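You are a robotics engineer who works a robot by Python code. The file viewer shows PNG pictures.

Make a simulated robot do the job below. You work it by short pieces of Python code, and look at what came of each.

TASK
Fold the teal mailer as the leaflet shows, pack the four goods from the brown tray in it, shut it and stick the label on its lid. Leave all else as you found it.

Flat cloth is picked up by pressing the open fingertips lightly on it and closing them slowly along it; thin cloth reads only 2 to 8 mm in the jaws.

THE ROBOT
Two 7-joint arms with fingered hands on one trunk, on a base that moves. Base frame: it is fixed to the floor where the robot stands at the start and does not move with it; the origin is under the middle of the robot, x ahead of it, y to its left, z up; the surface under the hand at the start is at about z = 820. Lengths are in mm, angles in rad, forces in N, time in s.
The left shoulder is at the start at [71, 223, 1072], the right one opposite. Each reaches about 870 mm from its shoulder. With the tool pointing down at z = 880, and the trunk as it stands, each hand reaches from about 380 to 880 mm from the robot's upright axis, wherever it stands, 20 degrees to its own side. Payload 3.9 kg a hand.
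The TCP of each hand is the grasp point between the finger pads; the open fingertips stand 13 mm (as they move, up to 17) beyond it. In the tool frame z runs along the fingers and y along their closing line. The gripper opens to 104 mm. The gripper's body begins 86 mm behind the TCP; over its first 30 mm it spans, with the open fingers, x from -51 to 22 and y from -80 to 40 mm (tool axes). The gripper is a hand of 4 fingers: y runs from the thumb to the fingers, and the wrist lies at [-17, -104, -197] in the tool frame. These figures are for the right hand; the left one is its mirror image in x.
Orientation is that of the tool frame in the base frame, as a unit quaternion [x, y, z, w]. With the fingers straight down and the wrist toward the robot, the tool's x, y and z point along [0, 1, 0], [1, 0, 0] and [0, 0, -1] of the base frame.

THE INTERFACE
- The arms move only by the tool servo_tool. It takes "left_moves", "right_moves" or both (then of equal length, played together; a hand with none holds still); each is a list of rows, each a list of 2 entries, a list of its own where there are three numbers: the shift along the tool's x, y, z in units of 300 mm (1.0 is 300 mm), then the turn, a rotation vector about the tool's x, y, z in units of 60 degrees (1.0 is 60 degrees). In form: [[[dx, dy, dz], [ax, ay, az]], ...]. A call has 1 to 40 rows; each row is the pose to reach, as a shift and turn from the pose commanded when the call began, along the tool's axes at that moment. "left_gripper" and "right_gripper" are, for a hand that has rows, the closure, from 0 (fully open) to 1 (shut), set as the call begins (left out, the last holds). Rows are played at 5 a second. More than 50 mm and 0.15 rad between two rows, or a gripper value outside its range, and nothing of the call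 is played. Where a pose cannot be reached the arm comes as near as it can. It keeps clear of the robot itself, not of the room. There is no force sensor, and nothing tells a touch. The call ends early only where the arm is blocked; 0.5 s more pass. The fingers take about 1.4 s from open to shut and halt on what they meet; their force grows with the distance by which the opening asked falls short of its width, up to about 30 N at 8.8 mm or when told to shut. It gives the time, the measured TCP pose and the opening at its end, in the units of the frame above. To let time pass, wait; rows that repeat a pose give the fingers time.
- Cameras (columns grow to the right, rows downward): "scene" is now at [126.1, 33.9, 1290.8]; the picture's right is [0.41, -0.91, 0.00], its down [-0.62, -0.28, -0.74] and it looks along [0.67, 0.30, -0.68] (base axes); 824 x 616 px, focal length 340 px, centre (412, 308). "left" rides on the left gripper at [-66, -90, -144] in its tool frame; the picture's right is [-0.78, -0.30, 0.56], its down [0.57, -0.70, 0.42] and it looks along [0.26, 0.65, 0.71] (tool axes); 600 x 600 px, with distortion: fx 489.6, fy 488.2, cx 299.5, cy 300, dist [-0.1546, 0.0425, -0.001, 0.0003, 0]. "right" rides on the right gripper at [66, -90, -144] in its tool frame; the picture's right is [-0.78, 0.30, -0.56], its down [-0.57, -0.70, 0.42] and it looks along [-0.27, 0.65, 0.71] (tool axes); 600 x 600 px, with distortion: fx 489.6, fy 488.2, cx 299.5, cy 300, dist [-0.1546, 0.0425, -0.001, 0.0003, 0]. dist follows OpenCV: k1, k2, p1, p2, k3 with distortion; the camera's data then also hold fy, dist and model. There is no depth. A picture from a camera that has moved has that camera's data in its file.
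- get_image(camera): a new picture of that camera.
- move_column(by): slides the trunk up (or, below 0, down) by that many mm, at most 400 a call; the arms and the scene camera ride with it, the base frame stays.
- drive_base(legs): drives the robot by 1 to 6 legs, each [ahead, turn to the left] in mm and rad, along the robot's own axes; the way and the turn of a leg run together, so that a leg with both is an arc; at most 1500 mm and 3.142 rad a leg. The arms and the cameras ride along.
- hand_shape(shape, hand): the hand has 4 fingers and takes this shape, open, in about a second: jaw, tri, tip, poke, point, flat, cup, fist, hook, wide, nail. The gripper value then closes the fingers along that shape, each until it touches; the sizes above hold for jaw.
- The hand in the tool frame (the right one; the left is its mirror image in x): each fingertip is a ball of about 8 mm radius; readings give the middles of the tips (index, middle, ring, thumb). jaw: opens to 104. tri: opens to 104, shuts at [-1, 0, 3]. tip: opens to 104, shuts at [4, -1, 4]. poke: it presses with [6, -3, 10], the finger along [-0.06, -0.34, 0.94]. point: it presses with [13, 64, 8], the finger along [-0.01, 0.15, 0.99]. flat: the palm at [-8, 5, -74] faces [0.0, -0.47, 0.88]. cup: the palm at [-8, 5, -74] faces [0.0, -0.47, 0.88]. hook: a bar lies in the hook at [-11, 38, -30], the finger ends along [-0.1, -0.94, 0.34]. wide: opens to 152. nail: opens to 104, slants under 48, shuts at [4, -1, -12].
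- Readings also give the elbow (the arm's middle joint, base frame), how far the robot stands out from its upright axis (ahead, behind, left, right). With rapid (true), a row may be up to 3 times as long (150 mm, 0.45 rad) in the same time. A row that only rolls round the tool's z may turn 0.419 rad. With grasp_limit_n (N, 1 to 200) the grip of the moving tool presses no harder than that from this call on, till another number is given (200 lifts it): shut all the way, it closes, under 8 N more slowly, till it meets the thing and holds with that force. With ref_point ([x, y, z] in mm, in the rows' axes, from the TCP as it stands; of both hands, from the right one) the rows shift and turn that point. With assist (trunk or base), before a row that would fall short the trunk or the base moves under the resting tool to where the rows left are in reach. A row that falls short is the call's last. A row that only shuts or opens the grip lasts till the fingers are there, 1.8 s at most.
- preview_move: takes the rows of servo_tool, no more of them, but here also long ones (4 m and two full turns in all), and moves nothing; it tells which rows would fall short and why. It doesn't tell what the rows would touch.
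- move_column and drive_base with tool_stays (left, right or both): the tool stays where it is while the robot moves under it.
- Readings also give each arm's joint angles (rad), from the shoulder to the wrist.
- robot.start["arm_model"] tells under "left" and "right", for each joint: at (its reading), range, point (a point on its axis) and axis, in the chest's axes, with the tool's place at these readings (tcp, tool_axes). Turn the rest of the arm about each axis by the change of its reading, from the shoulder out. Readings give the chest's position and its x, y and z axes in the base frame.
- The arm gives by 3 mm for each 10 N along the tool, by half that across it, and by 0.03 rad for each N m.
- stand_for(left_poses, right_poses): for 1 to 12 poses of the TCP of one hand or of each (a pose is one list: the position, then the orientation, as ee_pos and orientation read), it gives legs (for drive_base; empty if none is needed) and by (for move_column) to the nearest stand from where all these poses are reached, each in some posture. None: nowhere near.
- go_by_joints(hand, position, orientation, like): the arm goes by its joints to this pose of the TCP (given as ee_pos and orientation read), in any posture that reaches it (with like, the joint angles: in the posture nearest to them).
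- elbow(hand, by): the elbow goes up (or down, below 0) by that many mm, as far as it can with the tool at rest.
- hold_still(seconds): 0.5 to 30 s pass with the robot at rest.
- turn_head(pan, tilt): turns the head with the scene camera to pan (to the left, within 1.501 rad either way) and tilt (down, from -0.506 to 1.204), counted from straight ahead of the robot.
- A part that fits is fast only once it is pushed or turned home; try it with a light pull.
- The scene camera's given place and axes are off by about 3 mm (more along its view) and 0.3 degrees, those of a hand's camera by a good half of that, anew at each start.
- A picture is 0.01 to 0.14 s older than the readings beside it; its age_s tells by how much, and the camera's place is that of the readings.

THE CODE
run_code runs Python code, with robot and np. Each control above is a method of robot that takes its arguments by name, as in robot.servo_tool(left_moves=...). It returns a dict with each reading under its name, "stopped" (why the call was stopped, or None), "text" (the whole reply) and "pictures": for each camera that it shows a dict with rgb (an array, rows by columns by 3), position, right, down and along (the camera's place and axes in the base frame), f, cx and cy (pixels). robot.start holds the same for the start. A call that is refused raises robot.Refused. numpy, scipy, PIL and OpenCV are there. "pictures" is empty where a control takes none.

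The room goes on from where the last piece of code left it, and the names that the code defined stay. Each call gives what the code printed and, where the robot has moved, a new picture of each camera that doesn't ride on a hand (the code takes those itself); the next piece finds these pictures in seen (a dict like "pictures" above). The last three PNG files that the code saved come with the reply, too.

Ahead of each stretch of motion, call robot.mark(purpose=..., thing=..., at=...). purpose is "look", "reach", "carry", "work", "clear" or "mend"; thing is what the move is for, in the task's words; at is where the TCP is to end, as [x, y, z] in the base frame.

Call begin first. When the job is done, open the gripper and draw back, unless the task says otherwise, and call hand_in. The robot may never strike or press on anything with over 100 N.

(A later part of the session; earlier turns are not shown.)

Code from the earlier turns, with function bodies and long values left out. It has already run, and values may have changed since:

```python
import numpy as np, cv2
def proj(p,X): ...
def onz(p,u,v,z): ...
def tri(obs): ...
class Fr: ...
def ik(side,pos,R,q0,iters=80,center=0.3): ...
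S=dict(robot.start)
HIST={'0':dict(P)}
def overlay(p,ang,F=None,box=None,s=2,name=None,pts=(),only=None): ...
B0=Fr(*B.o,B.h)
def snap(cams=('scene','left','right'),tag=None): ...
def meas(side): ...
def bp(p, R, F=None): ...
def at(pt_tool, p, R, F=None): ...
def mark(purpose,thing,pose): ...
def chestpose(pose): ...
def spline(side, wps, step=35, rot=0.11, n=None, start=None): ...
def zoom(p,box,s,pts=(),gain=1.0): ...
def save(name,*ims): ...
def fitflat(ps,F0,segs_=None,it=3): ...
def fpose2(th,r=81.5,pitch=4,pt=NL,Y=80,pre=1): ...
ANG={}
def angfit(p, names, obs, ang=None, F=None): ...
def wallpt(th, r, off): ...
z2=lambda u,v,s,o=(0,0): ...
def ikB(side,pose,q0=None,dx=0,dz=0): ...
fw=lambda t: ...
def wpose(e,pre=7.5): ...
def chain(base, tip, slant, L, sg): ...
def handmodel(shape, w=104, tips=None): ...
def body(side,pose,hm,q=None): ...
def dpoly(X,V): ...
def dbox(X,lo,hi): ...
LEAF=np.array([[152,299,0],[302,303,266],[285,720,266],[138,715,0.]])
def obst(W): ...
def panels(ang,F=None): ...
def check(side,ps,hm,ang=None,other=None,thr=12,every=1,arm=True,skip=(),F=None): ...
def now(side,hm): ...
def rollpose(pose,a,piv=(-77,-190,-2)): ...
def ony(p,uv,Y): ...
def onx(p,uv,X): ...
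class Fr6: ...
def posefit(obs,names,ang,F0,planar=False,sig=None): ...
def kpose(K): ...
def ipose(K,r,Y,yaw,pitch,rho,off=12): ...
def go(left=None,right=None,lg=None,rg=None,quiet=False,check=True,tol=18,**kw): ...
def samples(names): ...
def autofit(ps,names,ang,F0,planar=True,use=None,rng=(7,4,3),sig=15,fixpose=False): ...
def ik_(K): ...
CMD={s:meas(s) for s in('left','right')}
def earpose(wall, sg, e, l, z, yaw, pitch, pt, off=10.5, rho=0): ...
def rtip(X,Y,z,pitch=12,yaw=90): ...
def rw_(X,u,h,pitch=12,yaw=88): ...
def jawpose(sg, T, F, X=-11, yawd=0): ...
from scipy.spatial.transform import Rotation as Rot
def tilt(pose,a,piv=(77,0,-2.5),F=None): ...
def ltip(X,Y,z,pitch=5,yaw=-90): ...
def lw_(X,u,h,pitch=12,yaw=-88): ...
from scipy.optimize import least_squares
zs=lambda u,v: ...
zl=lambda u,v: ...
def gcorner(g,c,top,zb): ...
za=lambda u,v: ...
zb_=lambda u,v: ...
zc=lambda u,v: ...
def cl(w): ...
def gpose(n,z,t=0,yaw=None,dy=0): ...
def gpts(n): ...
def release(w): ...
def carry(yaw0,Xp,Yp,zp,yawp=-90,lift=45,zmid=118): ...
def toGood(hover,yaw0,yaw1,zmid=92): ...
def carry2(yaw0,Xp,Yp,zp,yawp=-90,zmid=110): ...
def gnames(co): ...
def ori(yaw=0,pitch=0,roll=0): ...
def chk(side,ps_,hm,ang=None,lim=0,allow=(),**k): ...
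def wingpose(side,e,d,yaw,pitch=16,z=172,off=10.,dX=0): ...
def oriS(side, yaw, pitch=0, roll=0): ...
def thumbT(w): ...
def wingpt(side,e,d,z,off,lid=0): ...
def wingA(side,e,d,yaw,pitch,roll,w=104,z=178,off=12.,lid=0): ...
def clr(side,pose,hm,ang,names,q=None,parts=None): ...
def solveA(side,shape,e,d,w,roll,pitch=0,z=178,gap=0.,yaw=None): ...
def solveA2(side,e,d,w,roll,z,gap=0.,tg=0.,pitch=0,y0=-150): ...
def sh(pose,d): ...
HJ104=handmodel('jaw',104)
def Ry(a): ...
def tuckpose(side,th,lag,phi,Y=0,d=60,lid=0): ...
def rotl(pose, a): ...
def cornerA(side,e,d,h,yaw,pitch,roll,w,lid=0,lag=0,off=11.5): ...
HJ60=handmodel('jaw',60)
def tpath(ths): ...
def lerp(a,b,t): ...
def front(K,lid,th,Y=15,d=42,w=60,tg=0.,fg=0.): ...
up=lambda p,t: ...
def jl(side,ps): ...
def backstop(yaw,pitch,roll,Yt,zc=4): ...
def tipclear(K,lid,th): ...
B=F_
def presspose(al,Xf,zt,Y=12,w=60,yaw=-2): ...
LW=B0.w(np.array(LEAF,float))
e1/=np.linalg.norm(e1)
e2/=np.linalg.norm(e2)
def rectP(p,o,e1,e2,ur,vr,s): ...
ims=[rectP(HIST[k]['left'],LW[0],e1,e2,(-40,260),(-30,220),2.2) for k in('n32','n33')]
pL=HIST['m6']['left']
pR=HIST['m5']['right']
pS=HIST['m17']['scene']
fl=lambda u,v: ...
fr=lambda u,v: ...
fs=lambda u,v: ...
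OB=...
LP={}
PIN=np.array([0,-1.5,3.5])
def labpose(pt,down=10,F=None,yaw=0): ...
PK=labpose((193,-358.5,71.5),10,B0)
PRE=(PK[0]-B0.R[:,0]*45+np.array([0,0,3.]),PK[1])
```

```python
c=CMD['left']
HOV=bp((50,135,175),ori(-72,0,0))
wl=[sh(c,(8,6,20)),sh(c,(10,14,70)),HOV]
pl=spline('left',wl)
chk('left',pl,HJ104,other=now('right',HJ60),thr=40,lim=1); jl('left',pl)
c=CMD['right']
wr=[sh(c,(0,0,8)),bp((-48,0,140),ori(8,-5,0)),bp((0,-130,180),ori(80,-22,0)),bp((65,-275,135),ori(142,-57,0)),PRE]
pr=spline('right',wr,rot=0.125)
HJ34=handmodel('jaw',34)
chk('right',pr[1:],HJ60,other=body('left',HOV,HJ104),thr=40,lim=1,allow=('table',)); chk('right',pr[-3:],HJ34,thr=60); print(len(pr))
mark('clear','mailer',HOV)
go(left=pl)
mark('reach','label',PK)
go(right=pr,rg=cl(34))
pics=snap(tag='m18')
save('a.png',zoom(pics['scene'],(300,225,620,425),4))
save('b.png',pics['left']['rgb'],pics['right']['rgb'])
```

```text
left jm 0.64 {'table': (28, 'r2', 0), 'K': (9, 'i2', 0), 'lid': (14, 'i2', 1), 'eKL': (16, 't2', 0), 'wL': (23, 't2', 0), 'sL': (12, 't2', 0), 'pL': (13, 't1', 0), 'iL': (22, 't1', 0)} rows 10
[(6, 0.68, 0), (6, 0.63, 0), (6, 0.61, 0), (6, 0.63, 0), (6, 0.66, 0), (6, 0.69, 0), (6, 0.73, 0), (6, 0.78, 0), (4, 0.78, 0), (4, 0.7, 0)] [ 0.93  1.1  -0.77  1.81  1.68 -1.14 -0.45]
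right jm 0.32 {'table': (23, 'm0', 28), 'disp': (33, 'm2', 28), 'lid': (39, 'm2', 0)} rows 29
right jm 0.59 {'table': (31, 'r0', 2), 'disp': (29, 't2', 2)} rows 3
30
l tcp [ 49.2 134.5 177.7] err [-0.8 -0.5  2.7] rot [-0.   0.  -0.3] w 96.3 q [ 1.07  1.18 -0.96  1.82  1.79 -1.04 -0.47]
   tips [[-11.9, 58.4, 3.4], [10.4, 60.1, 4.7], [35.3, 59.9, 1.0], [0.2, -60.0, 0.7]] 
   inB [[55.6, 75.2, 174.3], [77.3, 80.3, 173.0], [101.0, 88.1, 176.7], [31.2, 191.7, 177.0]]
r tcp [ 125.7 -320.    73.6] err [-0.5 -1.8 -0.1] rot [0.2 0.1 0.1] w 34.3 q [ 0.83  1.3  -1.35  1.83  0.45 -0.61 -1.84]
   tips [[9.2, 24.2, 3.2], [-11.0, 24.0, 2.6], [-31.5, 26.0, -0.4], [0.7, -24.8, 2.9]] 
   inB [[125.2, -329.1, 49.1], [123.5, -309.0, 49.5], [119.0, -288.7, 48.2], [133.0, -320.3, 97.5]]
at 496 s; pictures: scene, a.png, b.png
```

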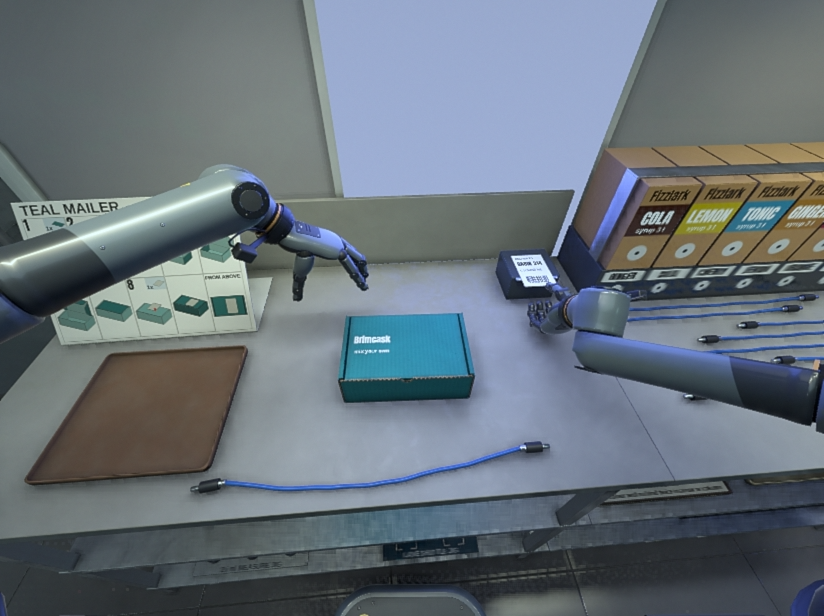

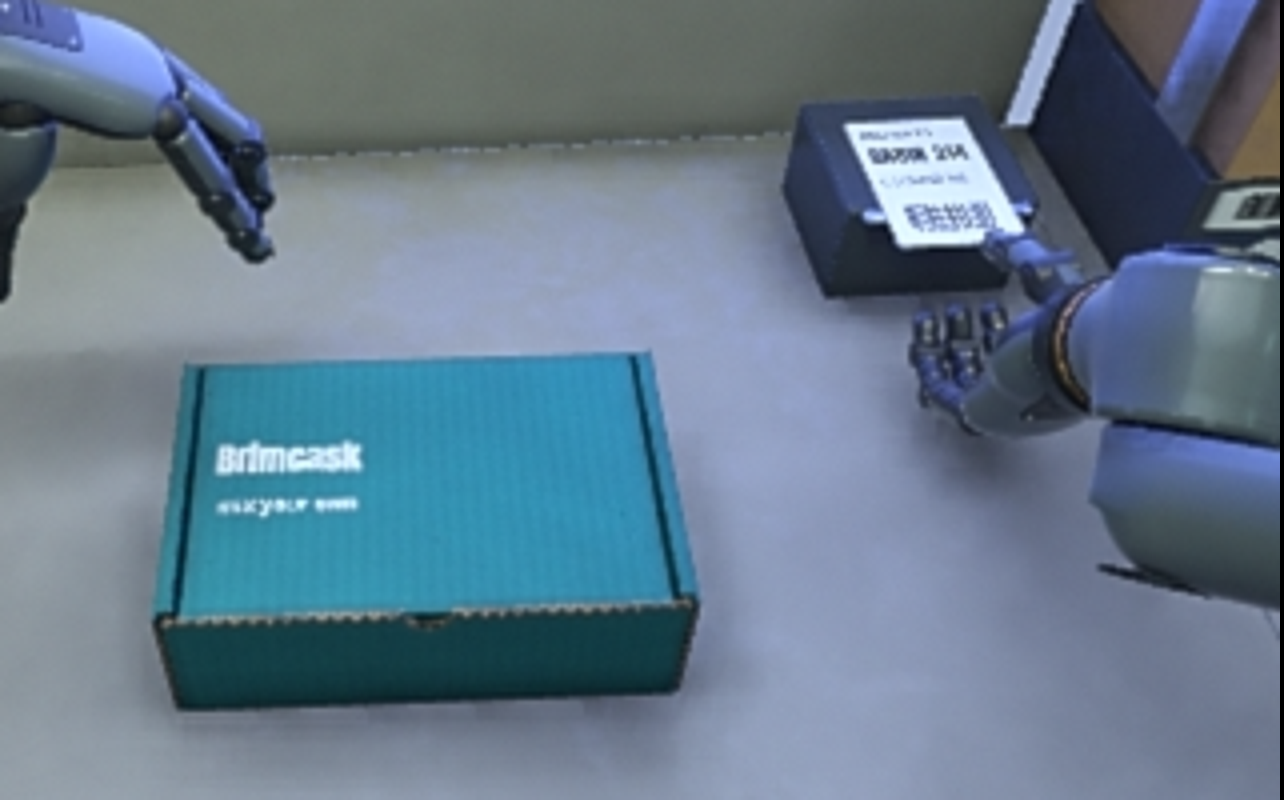

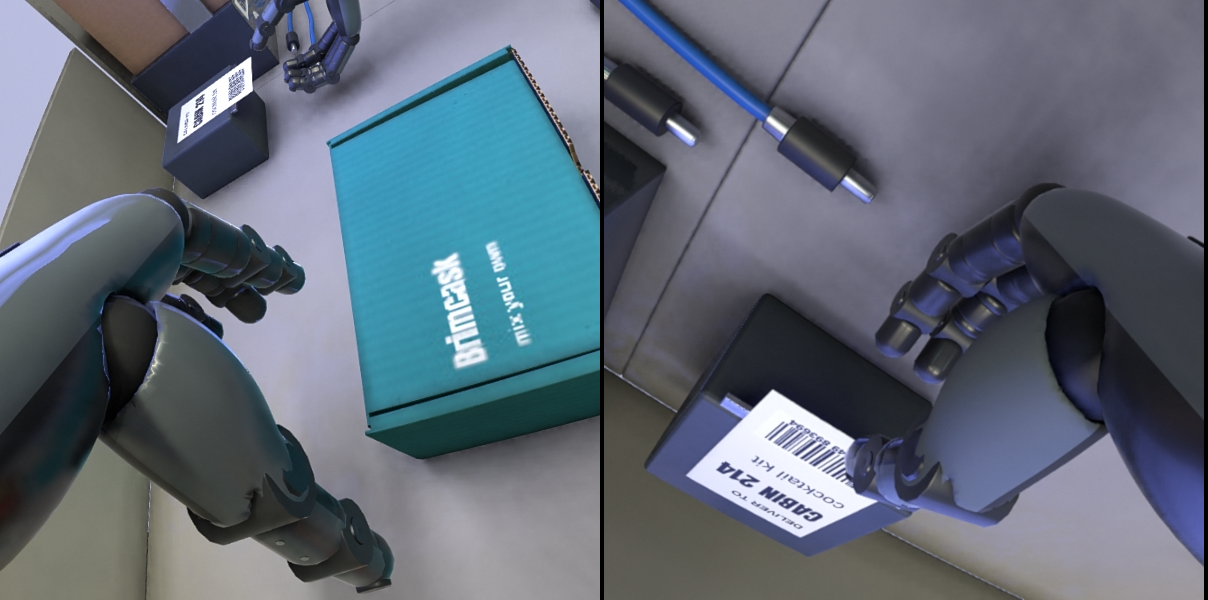

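```python
pts=[LP[k] for k in('FL','FR','BR','BL','barFL')]
save('a.png',zoom(pics['right'],(60,360,260,560),4,pts=pts),zoom(pics['left'],(160,40,280,160),6.66,pts=pts))
F0=Fr(*B.w([-3,0,0])[:2],B0.o[2],B.h)
F_,a2=autofit([pics['left'],pics['scene']],['K','lid'],dict(ANG,K=92,lid=88,tuck=90),F0,planar=True,use=['base','F','sL','sR','K'],rng=(4,2,1.5),sig=3)
print(B.l(F_.o),np.degrees(F_.h-B.h))
save('b.png',overlay(pics['left'],a2,F_,(300,20,600,480),2),overlay(pics['scene'],a2,F_,(325,300,485,415),6))
for k in('FL','FR','BR','BL'): print(k,np.round(proj(pics['right'],LP[k]),1),np.round(proj(pics['left'],LP[k]),1))
```

```text
pose [-2.4  0.5  1.1] {'K': (91.3, 38), 'lid': (88.0, 0)} n [87, 0] med 0.14
[-5.4291662   0.51361074  0.        ] 1.0903410568483138
FL [319.  477.6] [252.3  91.5]
FR [167.6 384.1] [250.6  57.3]
BR [ 81.1 472.3] [180.8 107.2]
BL [200.9 539.1] [176.1 144.5]
at 496 s; pictures: a.png, b.png
```

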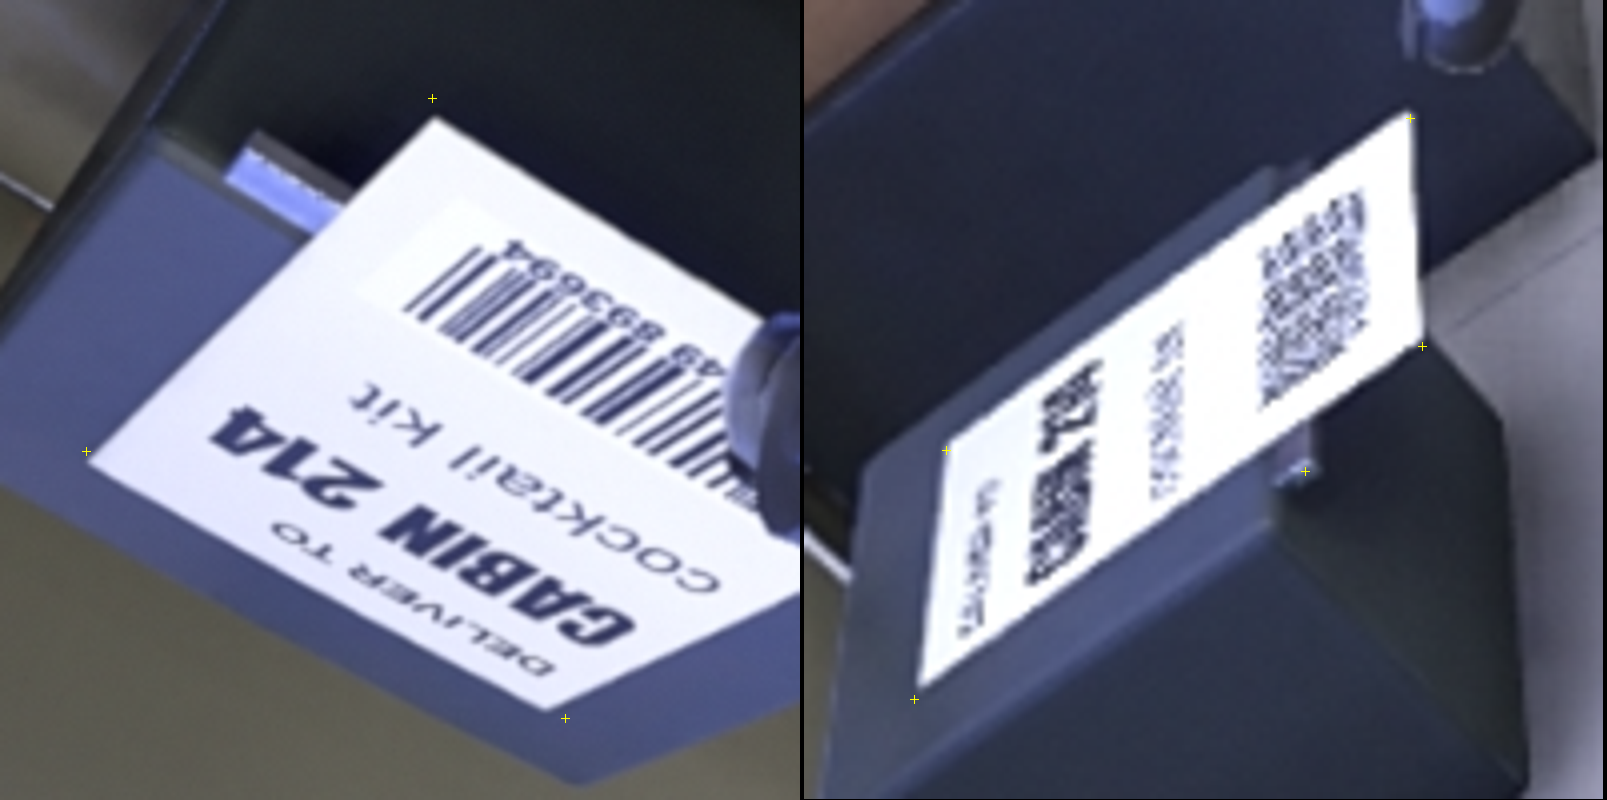

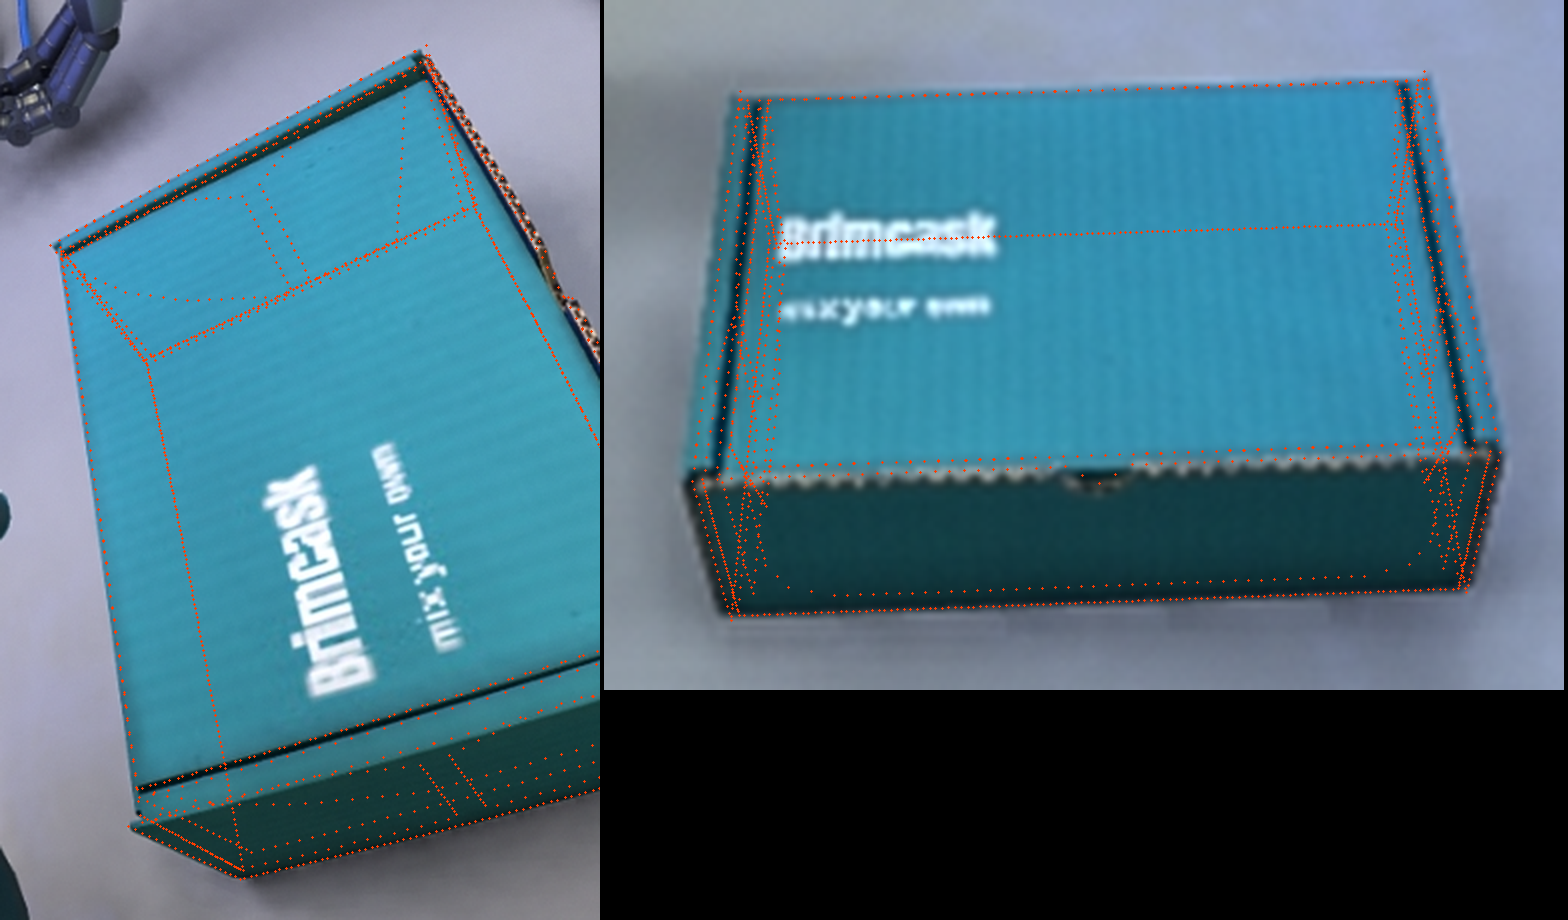

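```python
B=F_; ANG.update(K=91.3,lid=89.5)
r2=lambda u,v:(pics['right'],*z2(u,v,4,(60,360))); l2=lambda u,v:(pics['left'],*z2(u-804,v,6.66,(160,40)))
OB2={'FR':[r2(436,117),l2(1410,110),fl(765,395),fr(1351,668)],'BR':[r2(88,462),l2(947,447),fl(427,150),fr(1317,122)],'BL':[r2(546,712),l2(919,688),fl(302,200)],'FL':[l2(1424,340),fl(675,472),fr(1042,577)],'barFR':[r2(250,147)]}
for k in('FR','BR','BL','FL'):
    X,res=tri(OB2[k]); LP[k]=X; print(k,np.round(B0.l(X),1),[r.tolist() for r in res])
print('bar',np.round(B0.l(onz(*r2(250,147),B0.o[2]+71.5)),1))
```

```text
FR [ 182.2 -396.7   71.7] [[0.6, -2.1], [-0.1, 0.7], [0.9, -1.2], [-1.0, 0.1]]
BR [ 296.4 -396.6   71.9] [[1.0, -1.8], [-0.0, 0.3], [0.7, -1.2], [-0.7, 0.0]]
BL [ 296.3 -319.9   72.2] [[1.3, -1.8], [-0.1, 0.6], [0.7, -1.1]]
FL [ 182.2 -322.6   70.2] [[0.1, 0.5], [0.1, -0.5], [-0.0, 0.5]]
bar [ 206.8 -408.2   71.5]
at 496 s; pictures: none, as the robot has not moved
```

```python
PK=labpose((193.3,-357.2,72),10,B0)
pr=[lerp(CMD['right'],PK,t) for t in(.3,.65,.9,1)]
mark('reach','label',PK)
go(right=pr)
go(right=[PK],rg=1,grasp_limit_n=10)
pics=snap(tag='m19')
save('a.png',zoom(pics['right'],(60,250,400,590),2.5),zoom(pics['left'],(160,20,310,170),5.66))
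```

```text
r tcp [ 170.  -318.6   72.9] err [-0.7 -0.4  1.7] rot [ 0.2 -0.   0. ] w 34.3 q [ 0.92  1.18 -1.38  1.66  0.56 -0.59 -1.94]
   tips [[9.2, 24.2, 3.2], [-11.0, 24.0, 2.6], [-31.5, 26.0, -0.4], [0.7, -24.8, 2.9]] 
   inB [[169.3, -327.7, 48.4], [168.1, -307.6, 48.8], [164.0, -287.2, 47.4], [177.2, -319.1, 96.8]]
r tcp [ 171.6 -319.9   73.1] err [ 0.8 -1.7  1.9] rot [ 0.1  0.  -0. ] w 0.4 q [ 0.92  1.18 -1.38  1.65  0.56 -0.59 -1.94]
   tips [[7.3, 4.6, 3.2], [-11.0, 5.0, 2.5], [-29.9, 4.6, 0.9], [-0.7, -8.1, 2.3]] 
   inB [[174.1, -327.1, 68.0], [172.8, -308.8, 67.7], [170.6, -290.0, 68.5], [175.2, -319.1, 80.6]]
at 501 s; pictures: scene, a.png
```

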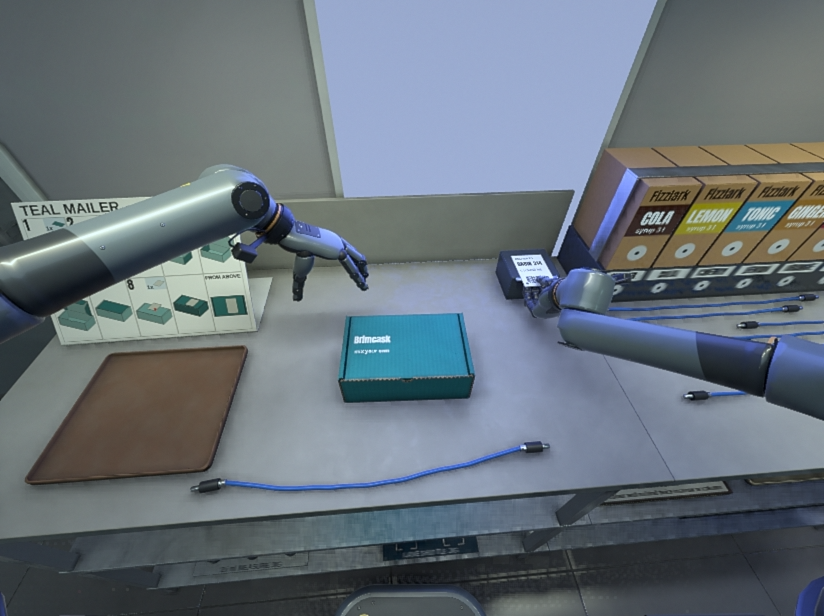

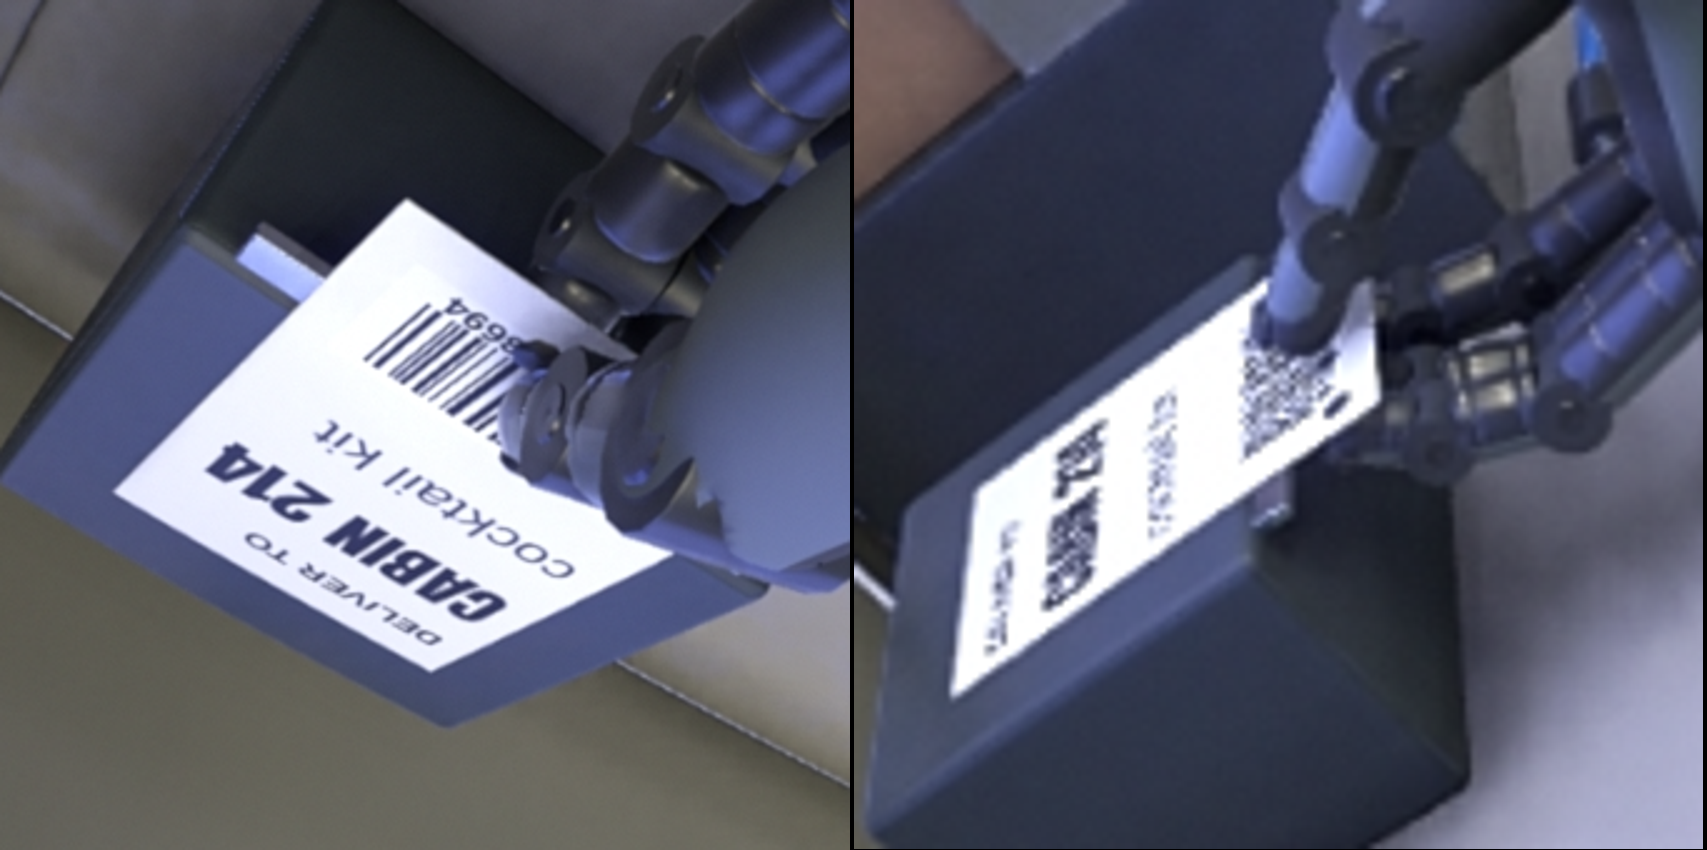

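```python
c=CMD['right']
pr=[sh(c,d) for d in[(-0.5,0,4),(-1.5,0,10),(-4,1,19),(-9,4,32),(-18,12,50)]]
mark('carry','label',pr[-1])
go(right=pr)
pics=snap(tag='m20')
save('a.png',zoom(pics['right'],(60,250,400,590),2.5),zoom(pics['left'],(140,0,310,170),5))
```

```text
r tcp [ 152.4 -308.7  120.7] err [-0.4 -2.5 -0.5] rot [ 0.1  0.2 -0.2] w 0.0 q [ 0.97  1.29 -1.36  1.83  0.62 -0.69 -1.94]
   tips [[6.4, 5.9, 2.6], [-11.0, 5.0, 2.5], [-30.1, 3.6, -0.5], [0.2, -7.4, 2.3]] 
   inB [[154.1, -315.0, 114.4], [153.6, -297.6, 115.3], [150.3, -278.6, 117.3], [155.9, -308.8, 127.5]]
at 505 s; pictures: scene, a.png
```

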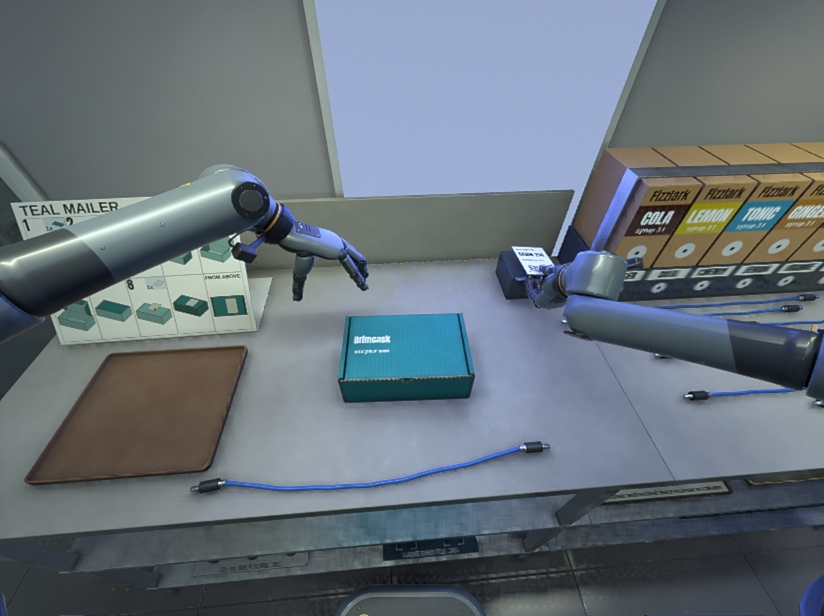

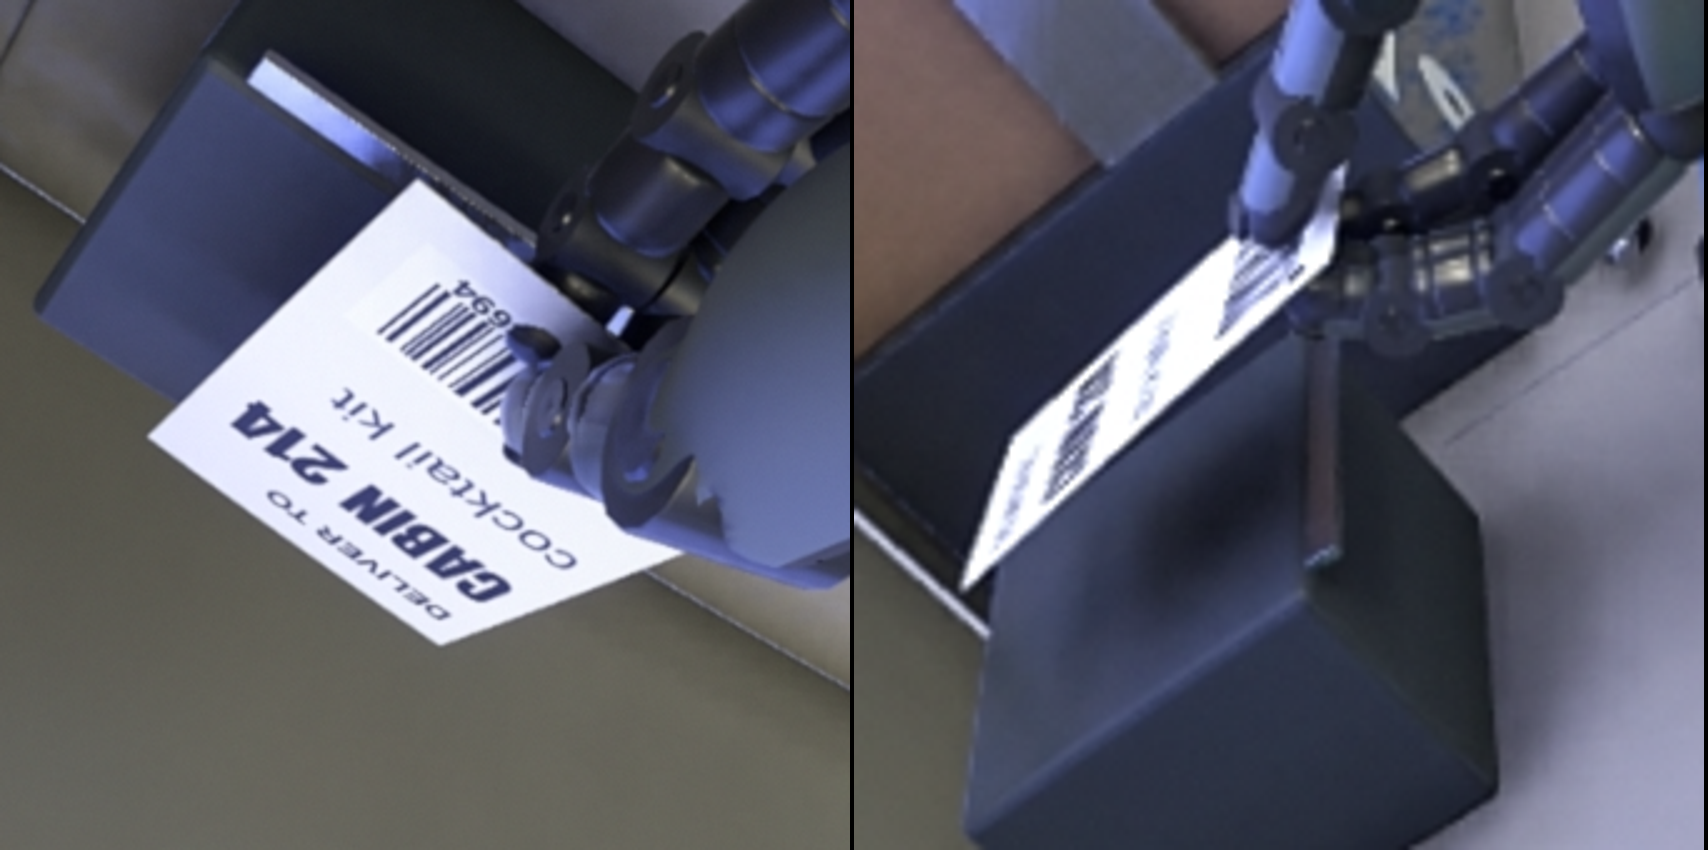

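```python
LC={'FL':(-57.1,38.3,0),'FR':(-57.1,-38.3,0),'BR':(57.1,-38.3,0),'BL':(57.1,38.3,0)}
def fitlabel(obs,o0,R0_):
    def mk(v): return o0+v[:3],Rot.from_rotvec(v[3:]).as_matrix()@R0_
    def f(v):
        o,R_=mk(v); return np.concatenate([proj(p,o+R_@np.array(LC[k]))-np.array([u,w]) for k,(p,u,w) in obs])
    s=least_squares(f,np.zeros(6)); print(np.round(s.fun,1)); return mk(s.x)
r2=lambda u,v:(pics['right'],*z2(u,v,2.5,(60,250))); l2=lambda u,v:(pics['left'],*z2(u-854,v,5,(140,0)))
obs=[('FR',r2(418,179)),('BR',r2(147,437)),('BL',r2(441,645)),('BL',l2(960,590)),('BR',l2(1011,440)),('FL',l2(1335,258))]
Lo,LR_=fitlabel(obs,B.w((200,-308,115)),B0.R)
mp,mR=meas('right')
LT=(mR.T@(Lo-mp),mR.T@LR_)
print(np.round(B.l(Lo),1),Rot.from_matrix(B.R.T@LR_).as_euler('zyx',degrees=True).round(1))
for k in LC: print(k,np.round(LT[0]+LT[1]@np.array(LC[k]),1))
# hand pose that puts the label's far edge on the lid with a given slope
ZL=82.5
def laypose(slope,dz=0,X=0,Y=-20):
    Rl=Ry(slope); far=np.array([X+57.1,Y,ZL+dz]); o=far-Rl@np.array([57.1,0,0])
    Rh=B.R@Rl@LT[1].T; return (B.w(o)-Rh@LT[0],Rh)
HJ0=handmodel('jaw',0)
for sl in(8,12,16,20,24):
    p=laypose(sl); print(sl,np.round(B.l(p[0])),clr('right',p,HJ0,ANG,['lid','F']),clr('right',p,handmodel('jaw',20),ANG,['lid','F']),ik('right',*chestpose(p),np.array(S['right_joint angles']),80)[1:])
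```

```text
[-0.2 -0.8  1.  -0.1  1.  -1.  -1.7  0.1 -1.3 -2.7 -2.6  0.8]
[ 201.7 -304.9  117.7] [1.8 4.7 5.3]
FL [-40.   -3.7  -8.2]
FR [36.3  3.4 -7. ]
BR [ 35.6  -7.9 106.6]
BL [-40.7 -14.9 105.4]
8 [-49. -22.  97.] {'lid': (-9.3, 'm1'), 'F': (-11.2, 'r1')} {'lid': (-10.6, 'i1'), 'F': (-10.9, 'i1')} (np.float64(1.4927444399933825e-13), np.float64(0.30192218110388636))
12 [-47. -22. 104.] {'lid': (-2.2, 'r1'), 'F': (-3.0, 'r1')} {'lid': (-7.3, 'm1'), 'F': (-9.0, 'r1')} (np.float64(6.51519298833609e-13), np.float64(0.266760911505711))
16 [-46. -22. 111.] {'lid': (6.9, 'r1'), 'F': (5.5, 'r0')} {'lid': (0.5, 'r1'), 'F': (-1.0, 'r1')} (np.float64(4.702462734235122e-13), np.float64(0.2532061255403373))
20 [-43. -22. 118.] {'lid': (15.5, 'r0'), 'F': (13.7, 'r0')} {'lid': (9.2, 'r1'), 'F': (8.4, 'r1')} (np.float64(3.3192965681749213e-13), np.float64(0.2552724468987906))
24 [-41. -22. 125.] {'lid': (24.0, 'r0'), 'F': (22.8, 'r0')} {'lid': (16.5, 'm2'), 'F': (17.6, 'r0')} (np.float64(1.165862745370218e-13), np.float64(0.2703305156062057))
at 505 s; pictures: none, as the robot has not moved
```

```python
ZL=83.5
ABV=laypose(15,dz=16)
c=CMD['right']
wr=[(B.w((70,-185,150)),lerp(c,ABV,.5)[1]),sh(ABV,(6,-25,12)),ABV]
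pr=spline('right',wr,step=30)
HJ30=handmodel('jaw',30)
IDX=np.array([-9,23.,3.7])
def pinpose(X,z,Y=-43): return at(IDX,(X,Y,z),ori(-80,0,10))
PIN0=pinpose(49,ZL+2+8)
tl=lambda p:[np.round(B.l(p[0]+p[1]@np.array(v)),1).tolist() for v in[(-9,23,3.7),(11,23,4.4),(32,23,0.3),(0,-24,2.8)]]
print(tl(PIN0))
HOV2=sh(PIN0,(12,40,62))
pl=spline('left',[HOV2],n=len(pr))
chk('right',pr,HJ0,other=lambda k: body('left',pl[min(k,len(pl)-1)],HJ30),thr=60,lim=5); jl('right',pr)
chk('left',[HOV2,PIN0],HJ30,other=body('right',laypose(15),HJ0,ik('right',*chestpose(laypose(15)),np.array(S['right_joint angles']),80)[0]),thr=80,lim=1)
mark('carry','label',laypose(15))
go(pl,pr,lg=cl(30))
pics=snap(tag='m21')
pts=[CMD['right'][0]+CMD['right'][1]@(LT[0]+LT[1]@np.array(LC[k])) for k in LC]
save('a.png',zoom(pics['right'],(60,250,400,590),2.5,pts=pts),zoom(pics['left'],(260,100,600,440),2.5,pts=pts))
save('b.png',zoom(pics['scene'],(325,270,485,415),6,pts=pts))
save('c.png',overlay(pics['left'],ANG,B,(0,0,600,600),1.3),overlay(pics['right'],ANG,B,(0,0,600,600),1.3))
```

```text
[[49.0, -43.0, 93.5], [68.5, -39.6, 96.3], [88.2, -36.1, 104.0], [49.4, 4.8, 95.9]]
right jm 0.17 {'disp': (37, 'm2', 0), 'F': (18, 'r0', 12), 'K': (59, 'r2', 5), 'lid': (20, 'r0', 12), 'tuck': (21, 'r0', 12), 'eFR': (44, 'i0', 8), 'eKR': (49, 'r0', 5), 'wR': (39, 'r0', 6), 'sR': (35, 'r0', 6), 'pR': (34, 'r0', 6), 'iR': (36, 'r0', 6)} rows 13
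[(4, 0.61, 0), (4, 0.55, 0), (4, 0.48, 0), (4, 0.41, 0), (4, 0.36, 0), (4, 0.31, 0), (4, 0.26, 0), (4, 0.21, 0), (4, 0.18, 0), (4, 0.16, 0), (4, 0.17, 0), (4, 0.19, 0), (4, 0.23, 0)] [ 1.31  0.75 -1.62  2.28  0.68 -1.54 -1.31]
left jm 0.68 {'K': (8, 'm2', 1), 'lid': (3, 'i2', 1), 'eKR': (68, 'i1', 1), 'wR': (59, 'i1', 1), 'sR': (66, 'i0', 1), 'pR': (59, 'i0', 1), 'iR': (59, 'i1', 1), 'other': (56, 'wrist', 1)} rows 2
l tcp [ 64.7  21.9 161.8] err [-0.4  0.8  1.1] rot [-0.1  0.3  0. ] w 28.2 q [ 1.15  0.95 -1.08  1.83  1.48 -0.94 -0.34]
   tips [[-9.7, 21.4, 3.4], [10.7, 23.3, 4.6], [32.3, 25.1, 0.9], [-0.7, -23.5, 3.5]] 
   inB [[59.5, -0.8, 156.8], [79.9, 0.9, 159.0], [100.5, 2.7, 166.3], [60.5, 45.0, 158.2]]
r tcp [-47.  -21.5 125.2] err [-0.9  0.5 -1.2] rot [ 0.2 -0.2 -0.3] w 0.0 q [ 1.16  0.73 -1.5   2.28  0.6  -1.63 -1.4 ]
   tips [[6.4, 5.9, 2.6], [-11.0, 5.0, 2.5], [-30.1, 3.6, -0.5], [0.2, -7.4, 2.3]] 
   inB [[-46.6, -28.4, 119.3], [-46.6, -11.0, 118.6], [-49.1, 8.2, 119.3], [-42.3, -21.1, 131.3]]
at 508 s; pictures: scene, a.png, b.png, c.png
```

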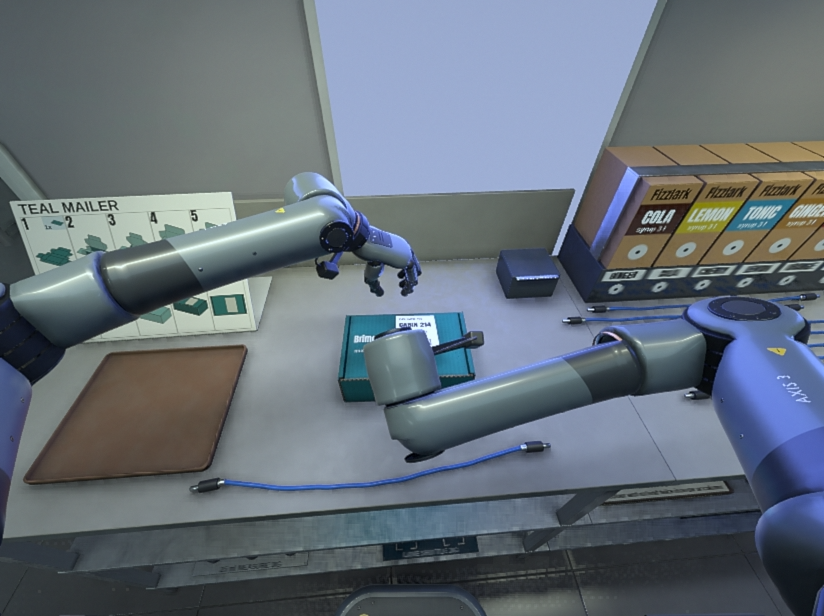

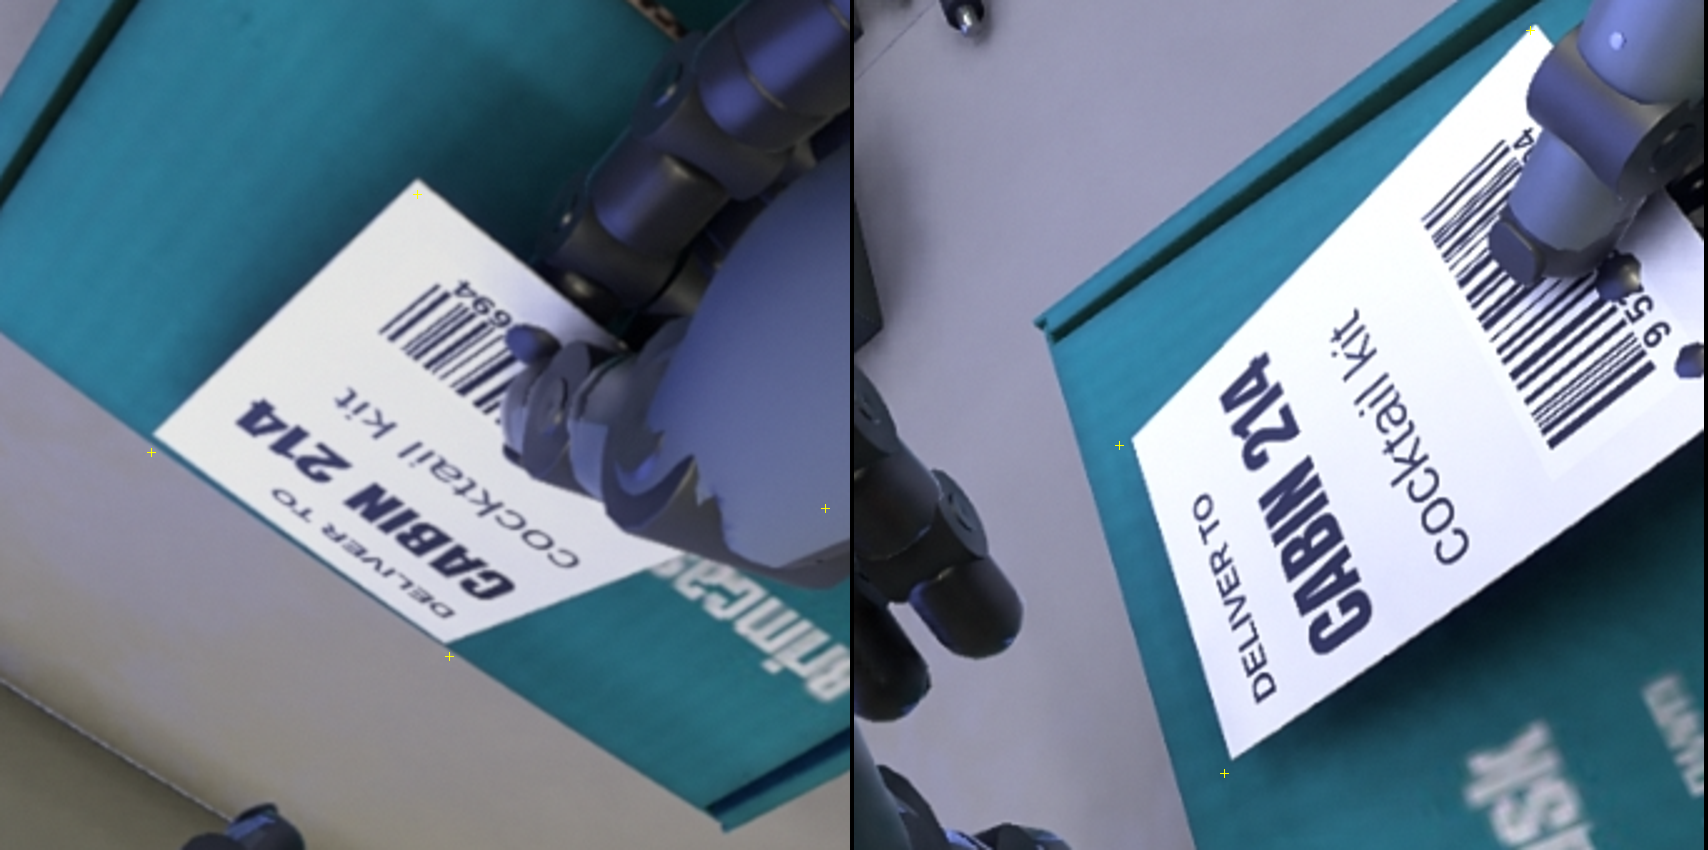

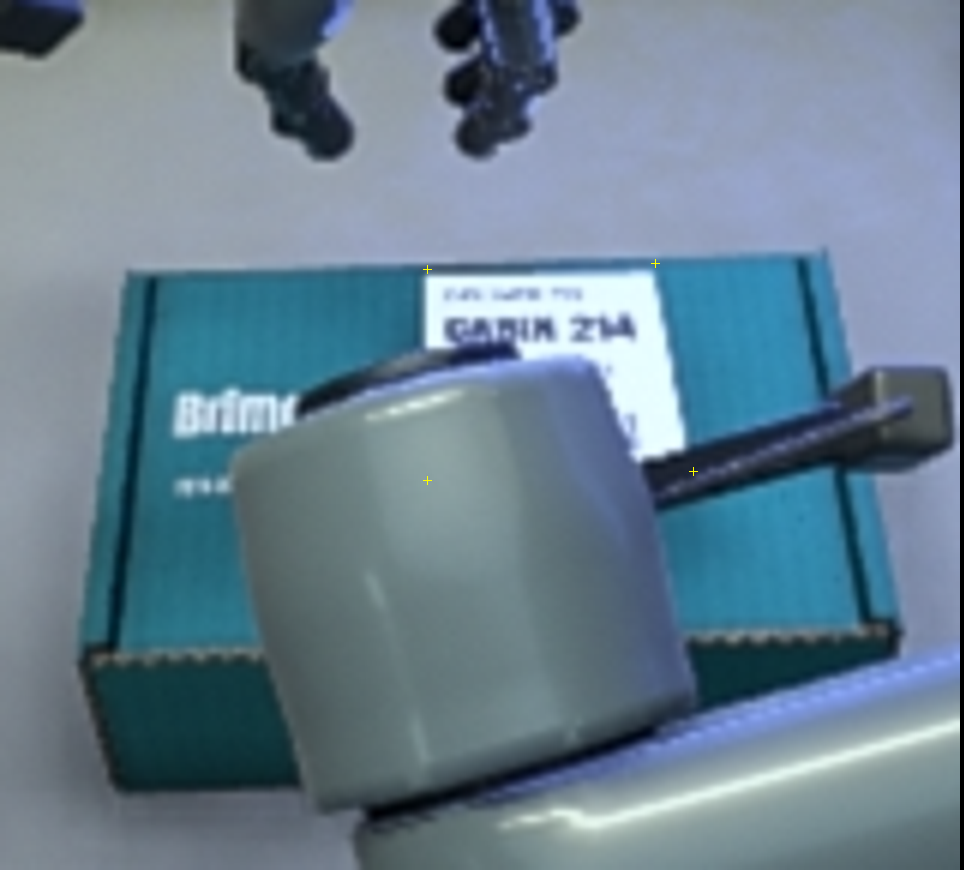

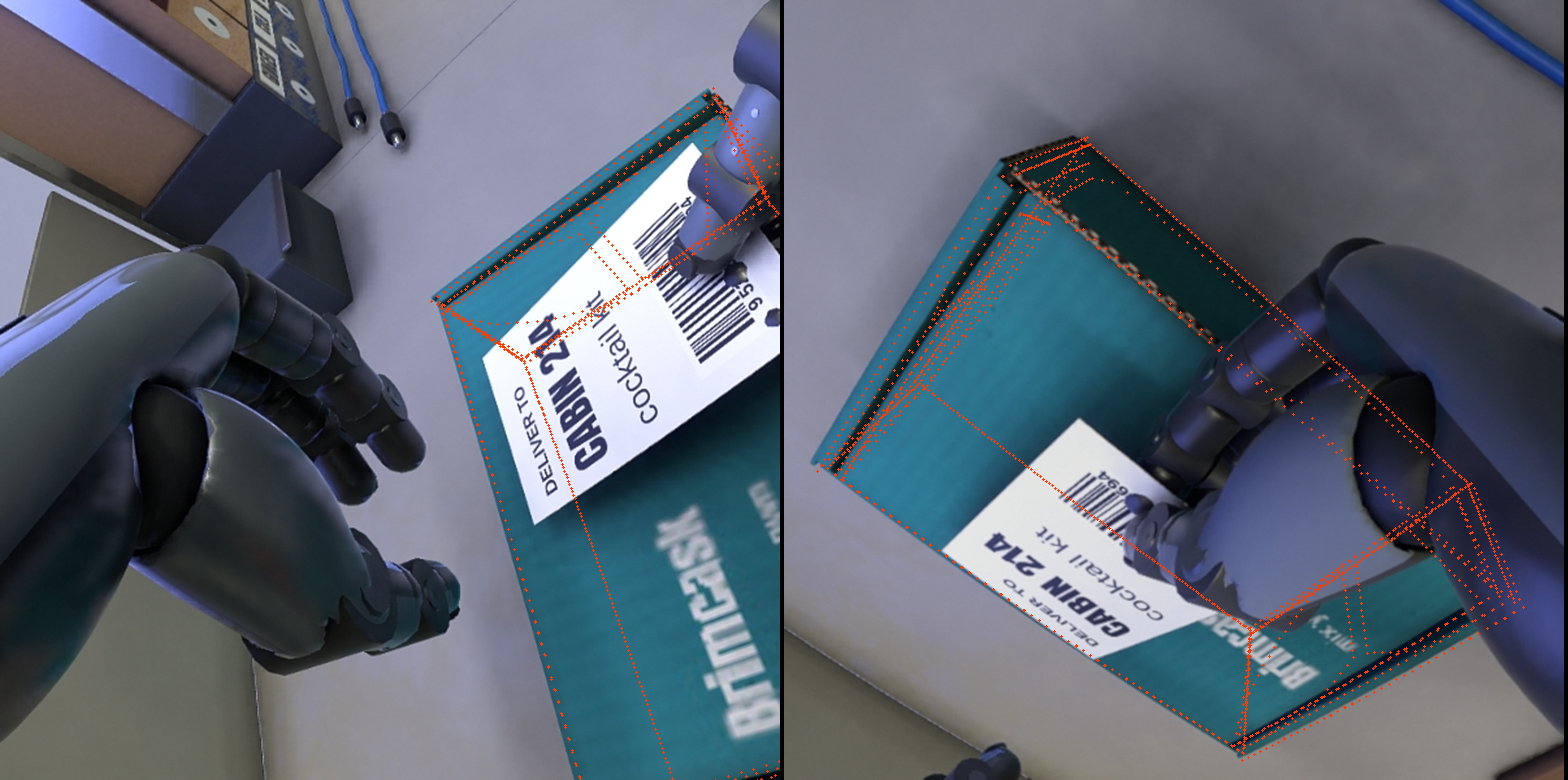

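```python
r2=lambda u,v:(pics['right'],*z2(u,v,2.5,(60,250))); l2=lambda u,v:(pics['left'],*z2(u-854,v,2.5,(260,100)))
obs=[('FR',r2(418,179)),('BR',r2(153,434)),('BL',r2(447,643)),('BR',l2(1132,439)),('BL',l2(1232,760)),('FR',l2(1535,25))]
Lo,LR_=fitlabel(obs,B.w((0,-20,112)),B.R@Ry(15))
print(np.round(B.l(Lo),1),Rot.from_matrix(B.R.T@LR_).as_euler('zyx',degrees=True).round(1))
for k in LC: print(k,np.round(B.l(Lo+LR_@np.array(LC[k])),1))
F_,a2=autofit([pics['left'],pics['right']],['K'],dict(ANG),B,planar=True,use=['base','F','sL','sR','K'],rng=(3,2,1.5),sig=1)
```

```text
[-0.1 -0.1  0.2 -0.4  0.1 -0.2 -0.4 -0.2 -0.3  0.8  0.2 -0.3]
[  0.7 -21.6 112.8] [-0.6 15.9  0.8]
FL [-53.8  17.  128.9]
FR [-54.6 -59.6 128. ]
BR [ 55.3 -60.3  96.8]
BL [56.  16.3 97.6]
pose [ 1.5 -2.3 -0.2] {'K': (91.9, 59)} n [63, 50] med 0.08
at 508 s; pictures: none, as the robot has not moved
```

```python
B=F_
def pinpose(X,z,Y=-42): return at(IDX,(X,Y,z),ori(-80,2.5,10))
c=CMD['right']
pr=[sh(c,d) for d in[(1.5,0,-6),(2.5,0,-11),(2.5,0,-14)]]
PIN1=pinpose(49,90.5); print(tl(PIN1))
pl=spline('left',[sh(PIN1,(2,4,22)),sh(PIN1,(0,0,6))],step=22)+[sh(PIN1,(0,0,2.5)),PIN1]
chk('left',pl,HJ30,other=now('right',HJ0),thr=60,allow=('lid',),lim=1)
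mark('carry','label',pr[-1])
go(pl,pr)
pics=snap(tag='m22')
save('a.png',zoom(pics['right'],(0,200,450,600),2),zoom(pics['left'],(150,150,600,550),2))
```

```text
[[49.0, -42.0, 90.5], [68.5, -38.4, 93.3], [88.1, -34.6, 101.0], [49.4, 5.9, 90.9]]
left jm 0.69 {'K': (5, 'm2', 5), 'lid': (-1, 't2', 5), 'wR': (60, 'i1', 5), 'pR': (60, 'i0', 5), 'iR': (59, 'i1', 5), 'other': (58, 'wrist', 5)} rows 6
l tcp [ 51.7 -17.1  99.5] err [-1.4  0.6  4.8] rot [-0.  -0.  -0.3] w 28.0 q [ 1.08  0.83 -1.17  1.79  1.32 -0.8  -0.28]
   tips [[-9.7, 21.4, 3.4], [10.7, 23.3, 4.6], [32.3, 25.1, 0.9], [-0.7, -23.5, 3.5]] 
   inB [[46.5, -39.9, 95.4], [66.8, -38.3, 97.8], [87.3, -36.3, 105.3], [47.7, 5.8, 94.9]]
r tcp [-45.6 -20.4 113.1] err [-0.5 -0.6  0.7] rot [ 0.2 -0.  -0.1] w 0.0 q [ 1.14  0.73 -1.52  2.25  0.58 -1.6  -1.4 ]
   tips [[6.9, 5.0, 2.7], [-11.0, 5.0, 2.5], [-30.1, 3.6, -0.5], [0.2, -7.4, 2.3]] 
   inB [[-44.7, -27.8, 108.1], [-45.2, -10.0, 106.6], [-47.9, 9.2, 107.2], [-40.8, -20.0, 119.2]]
at 510 s; pictures: scene, a.png
```

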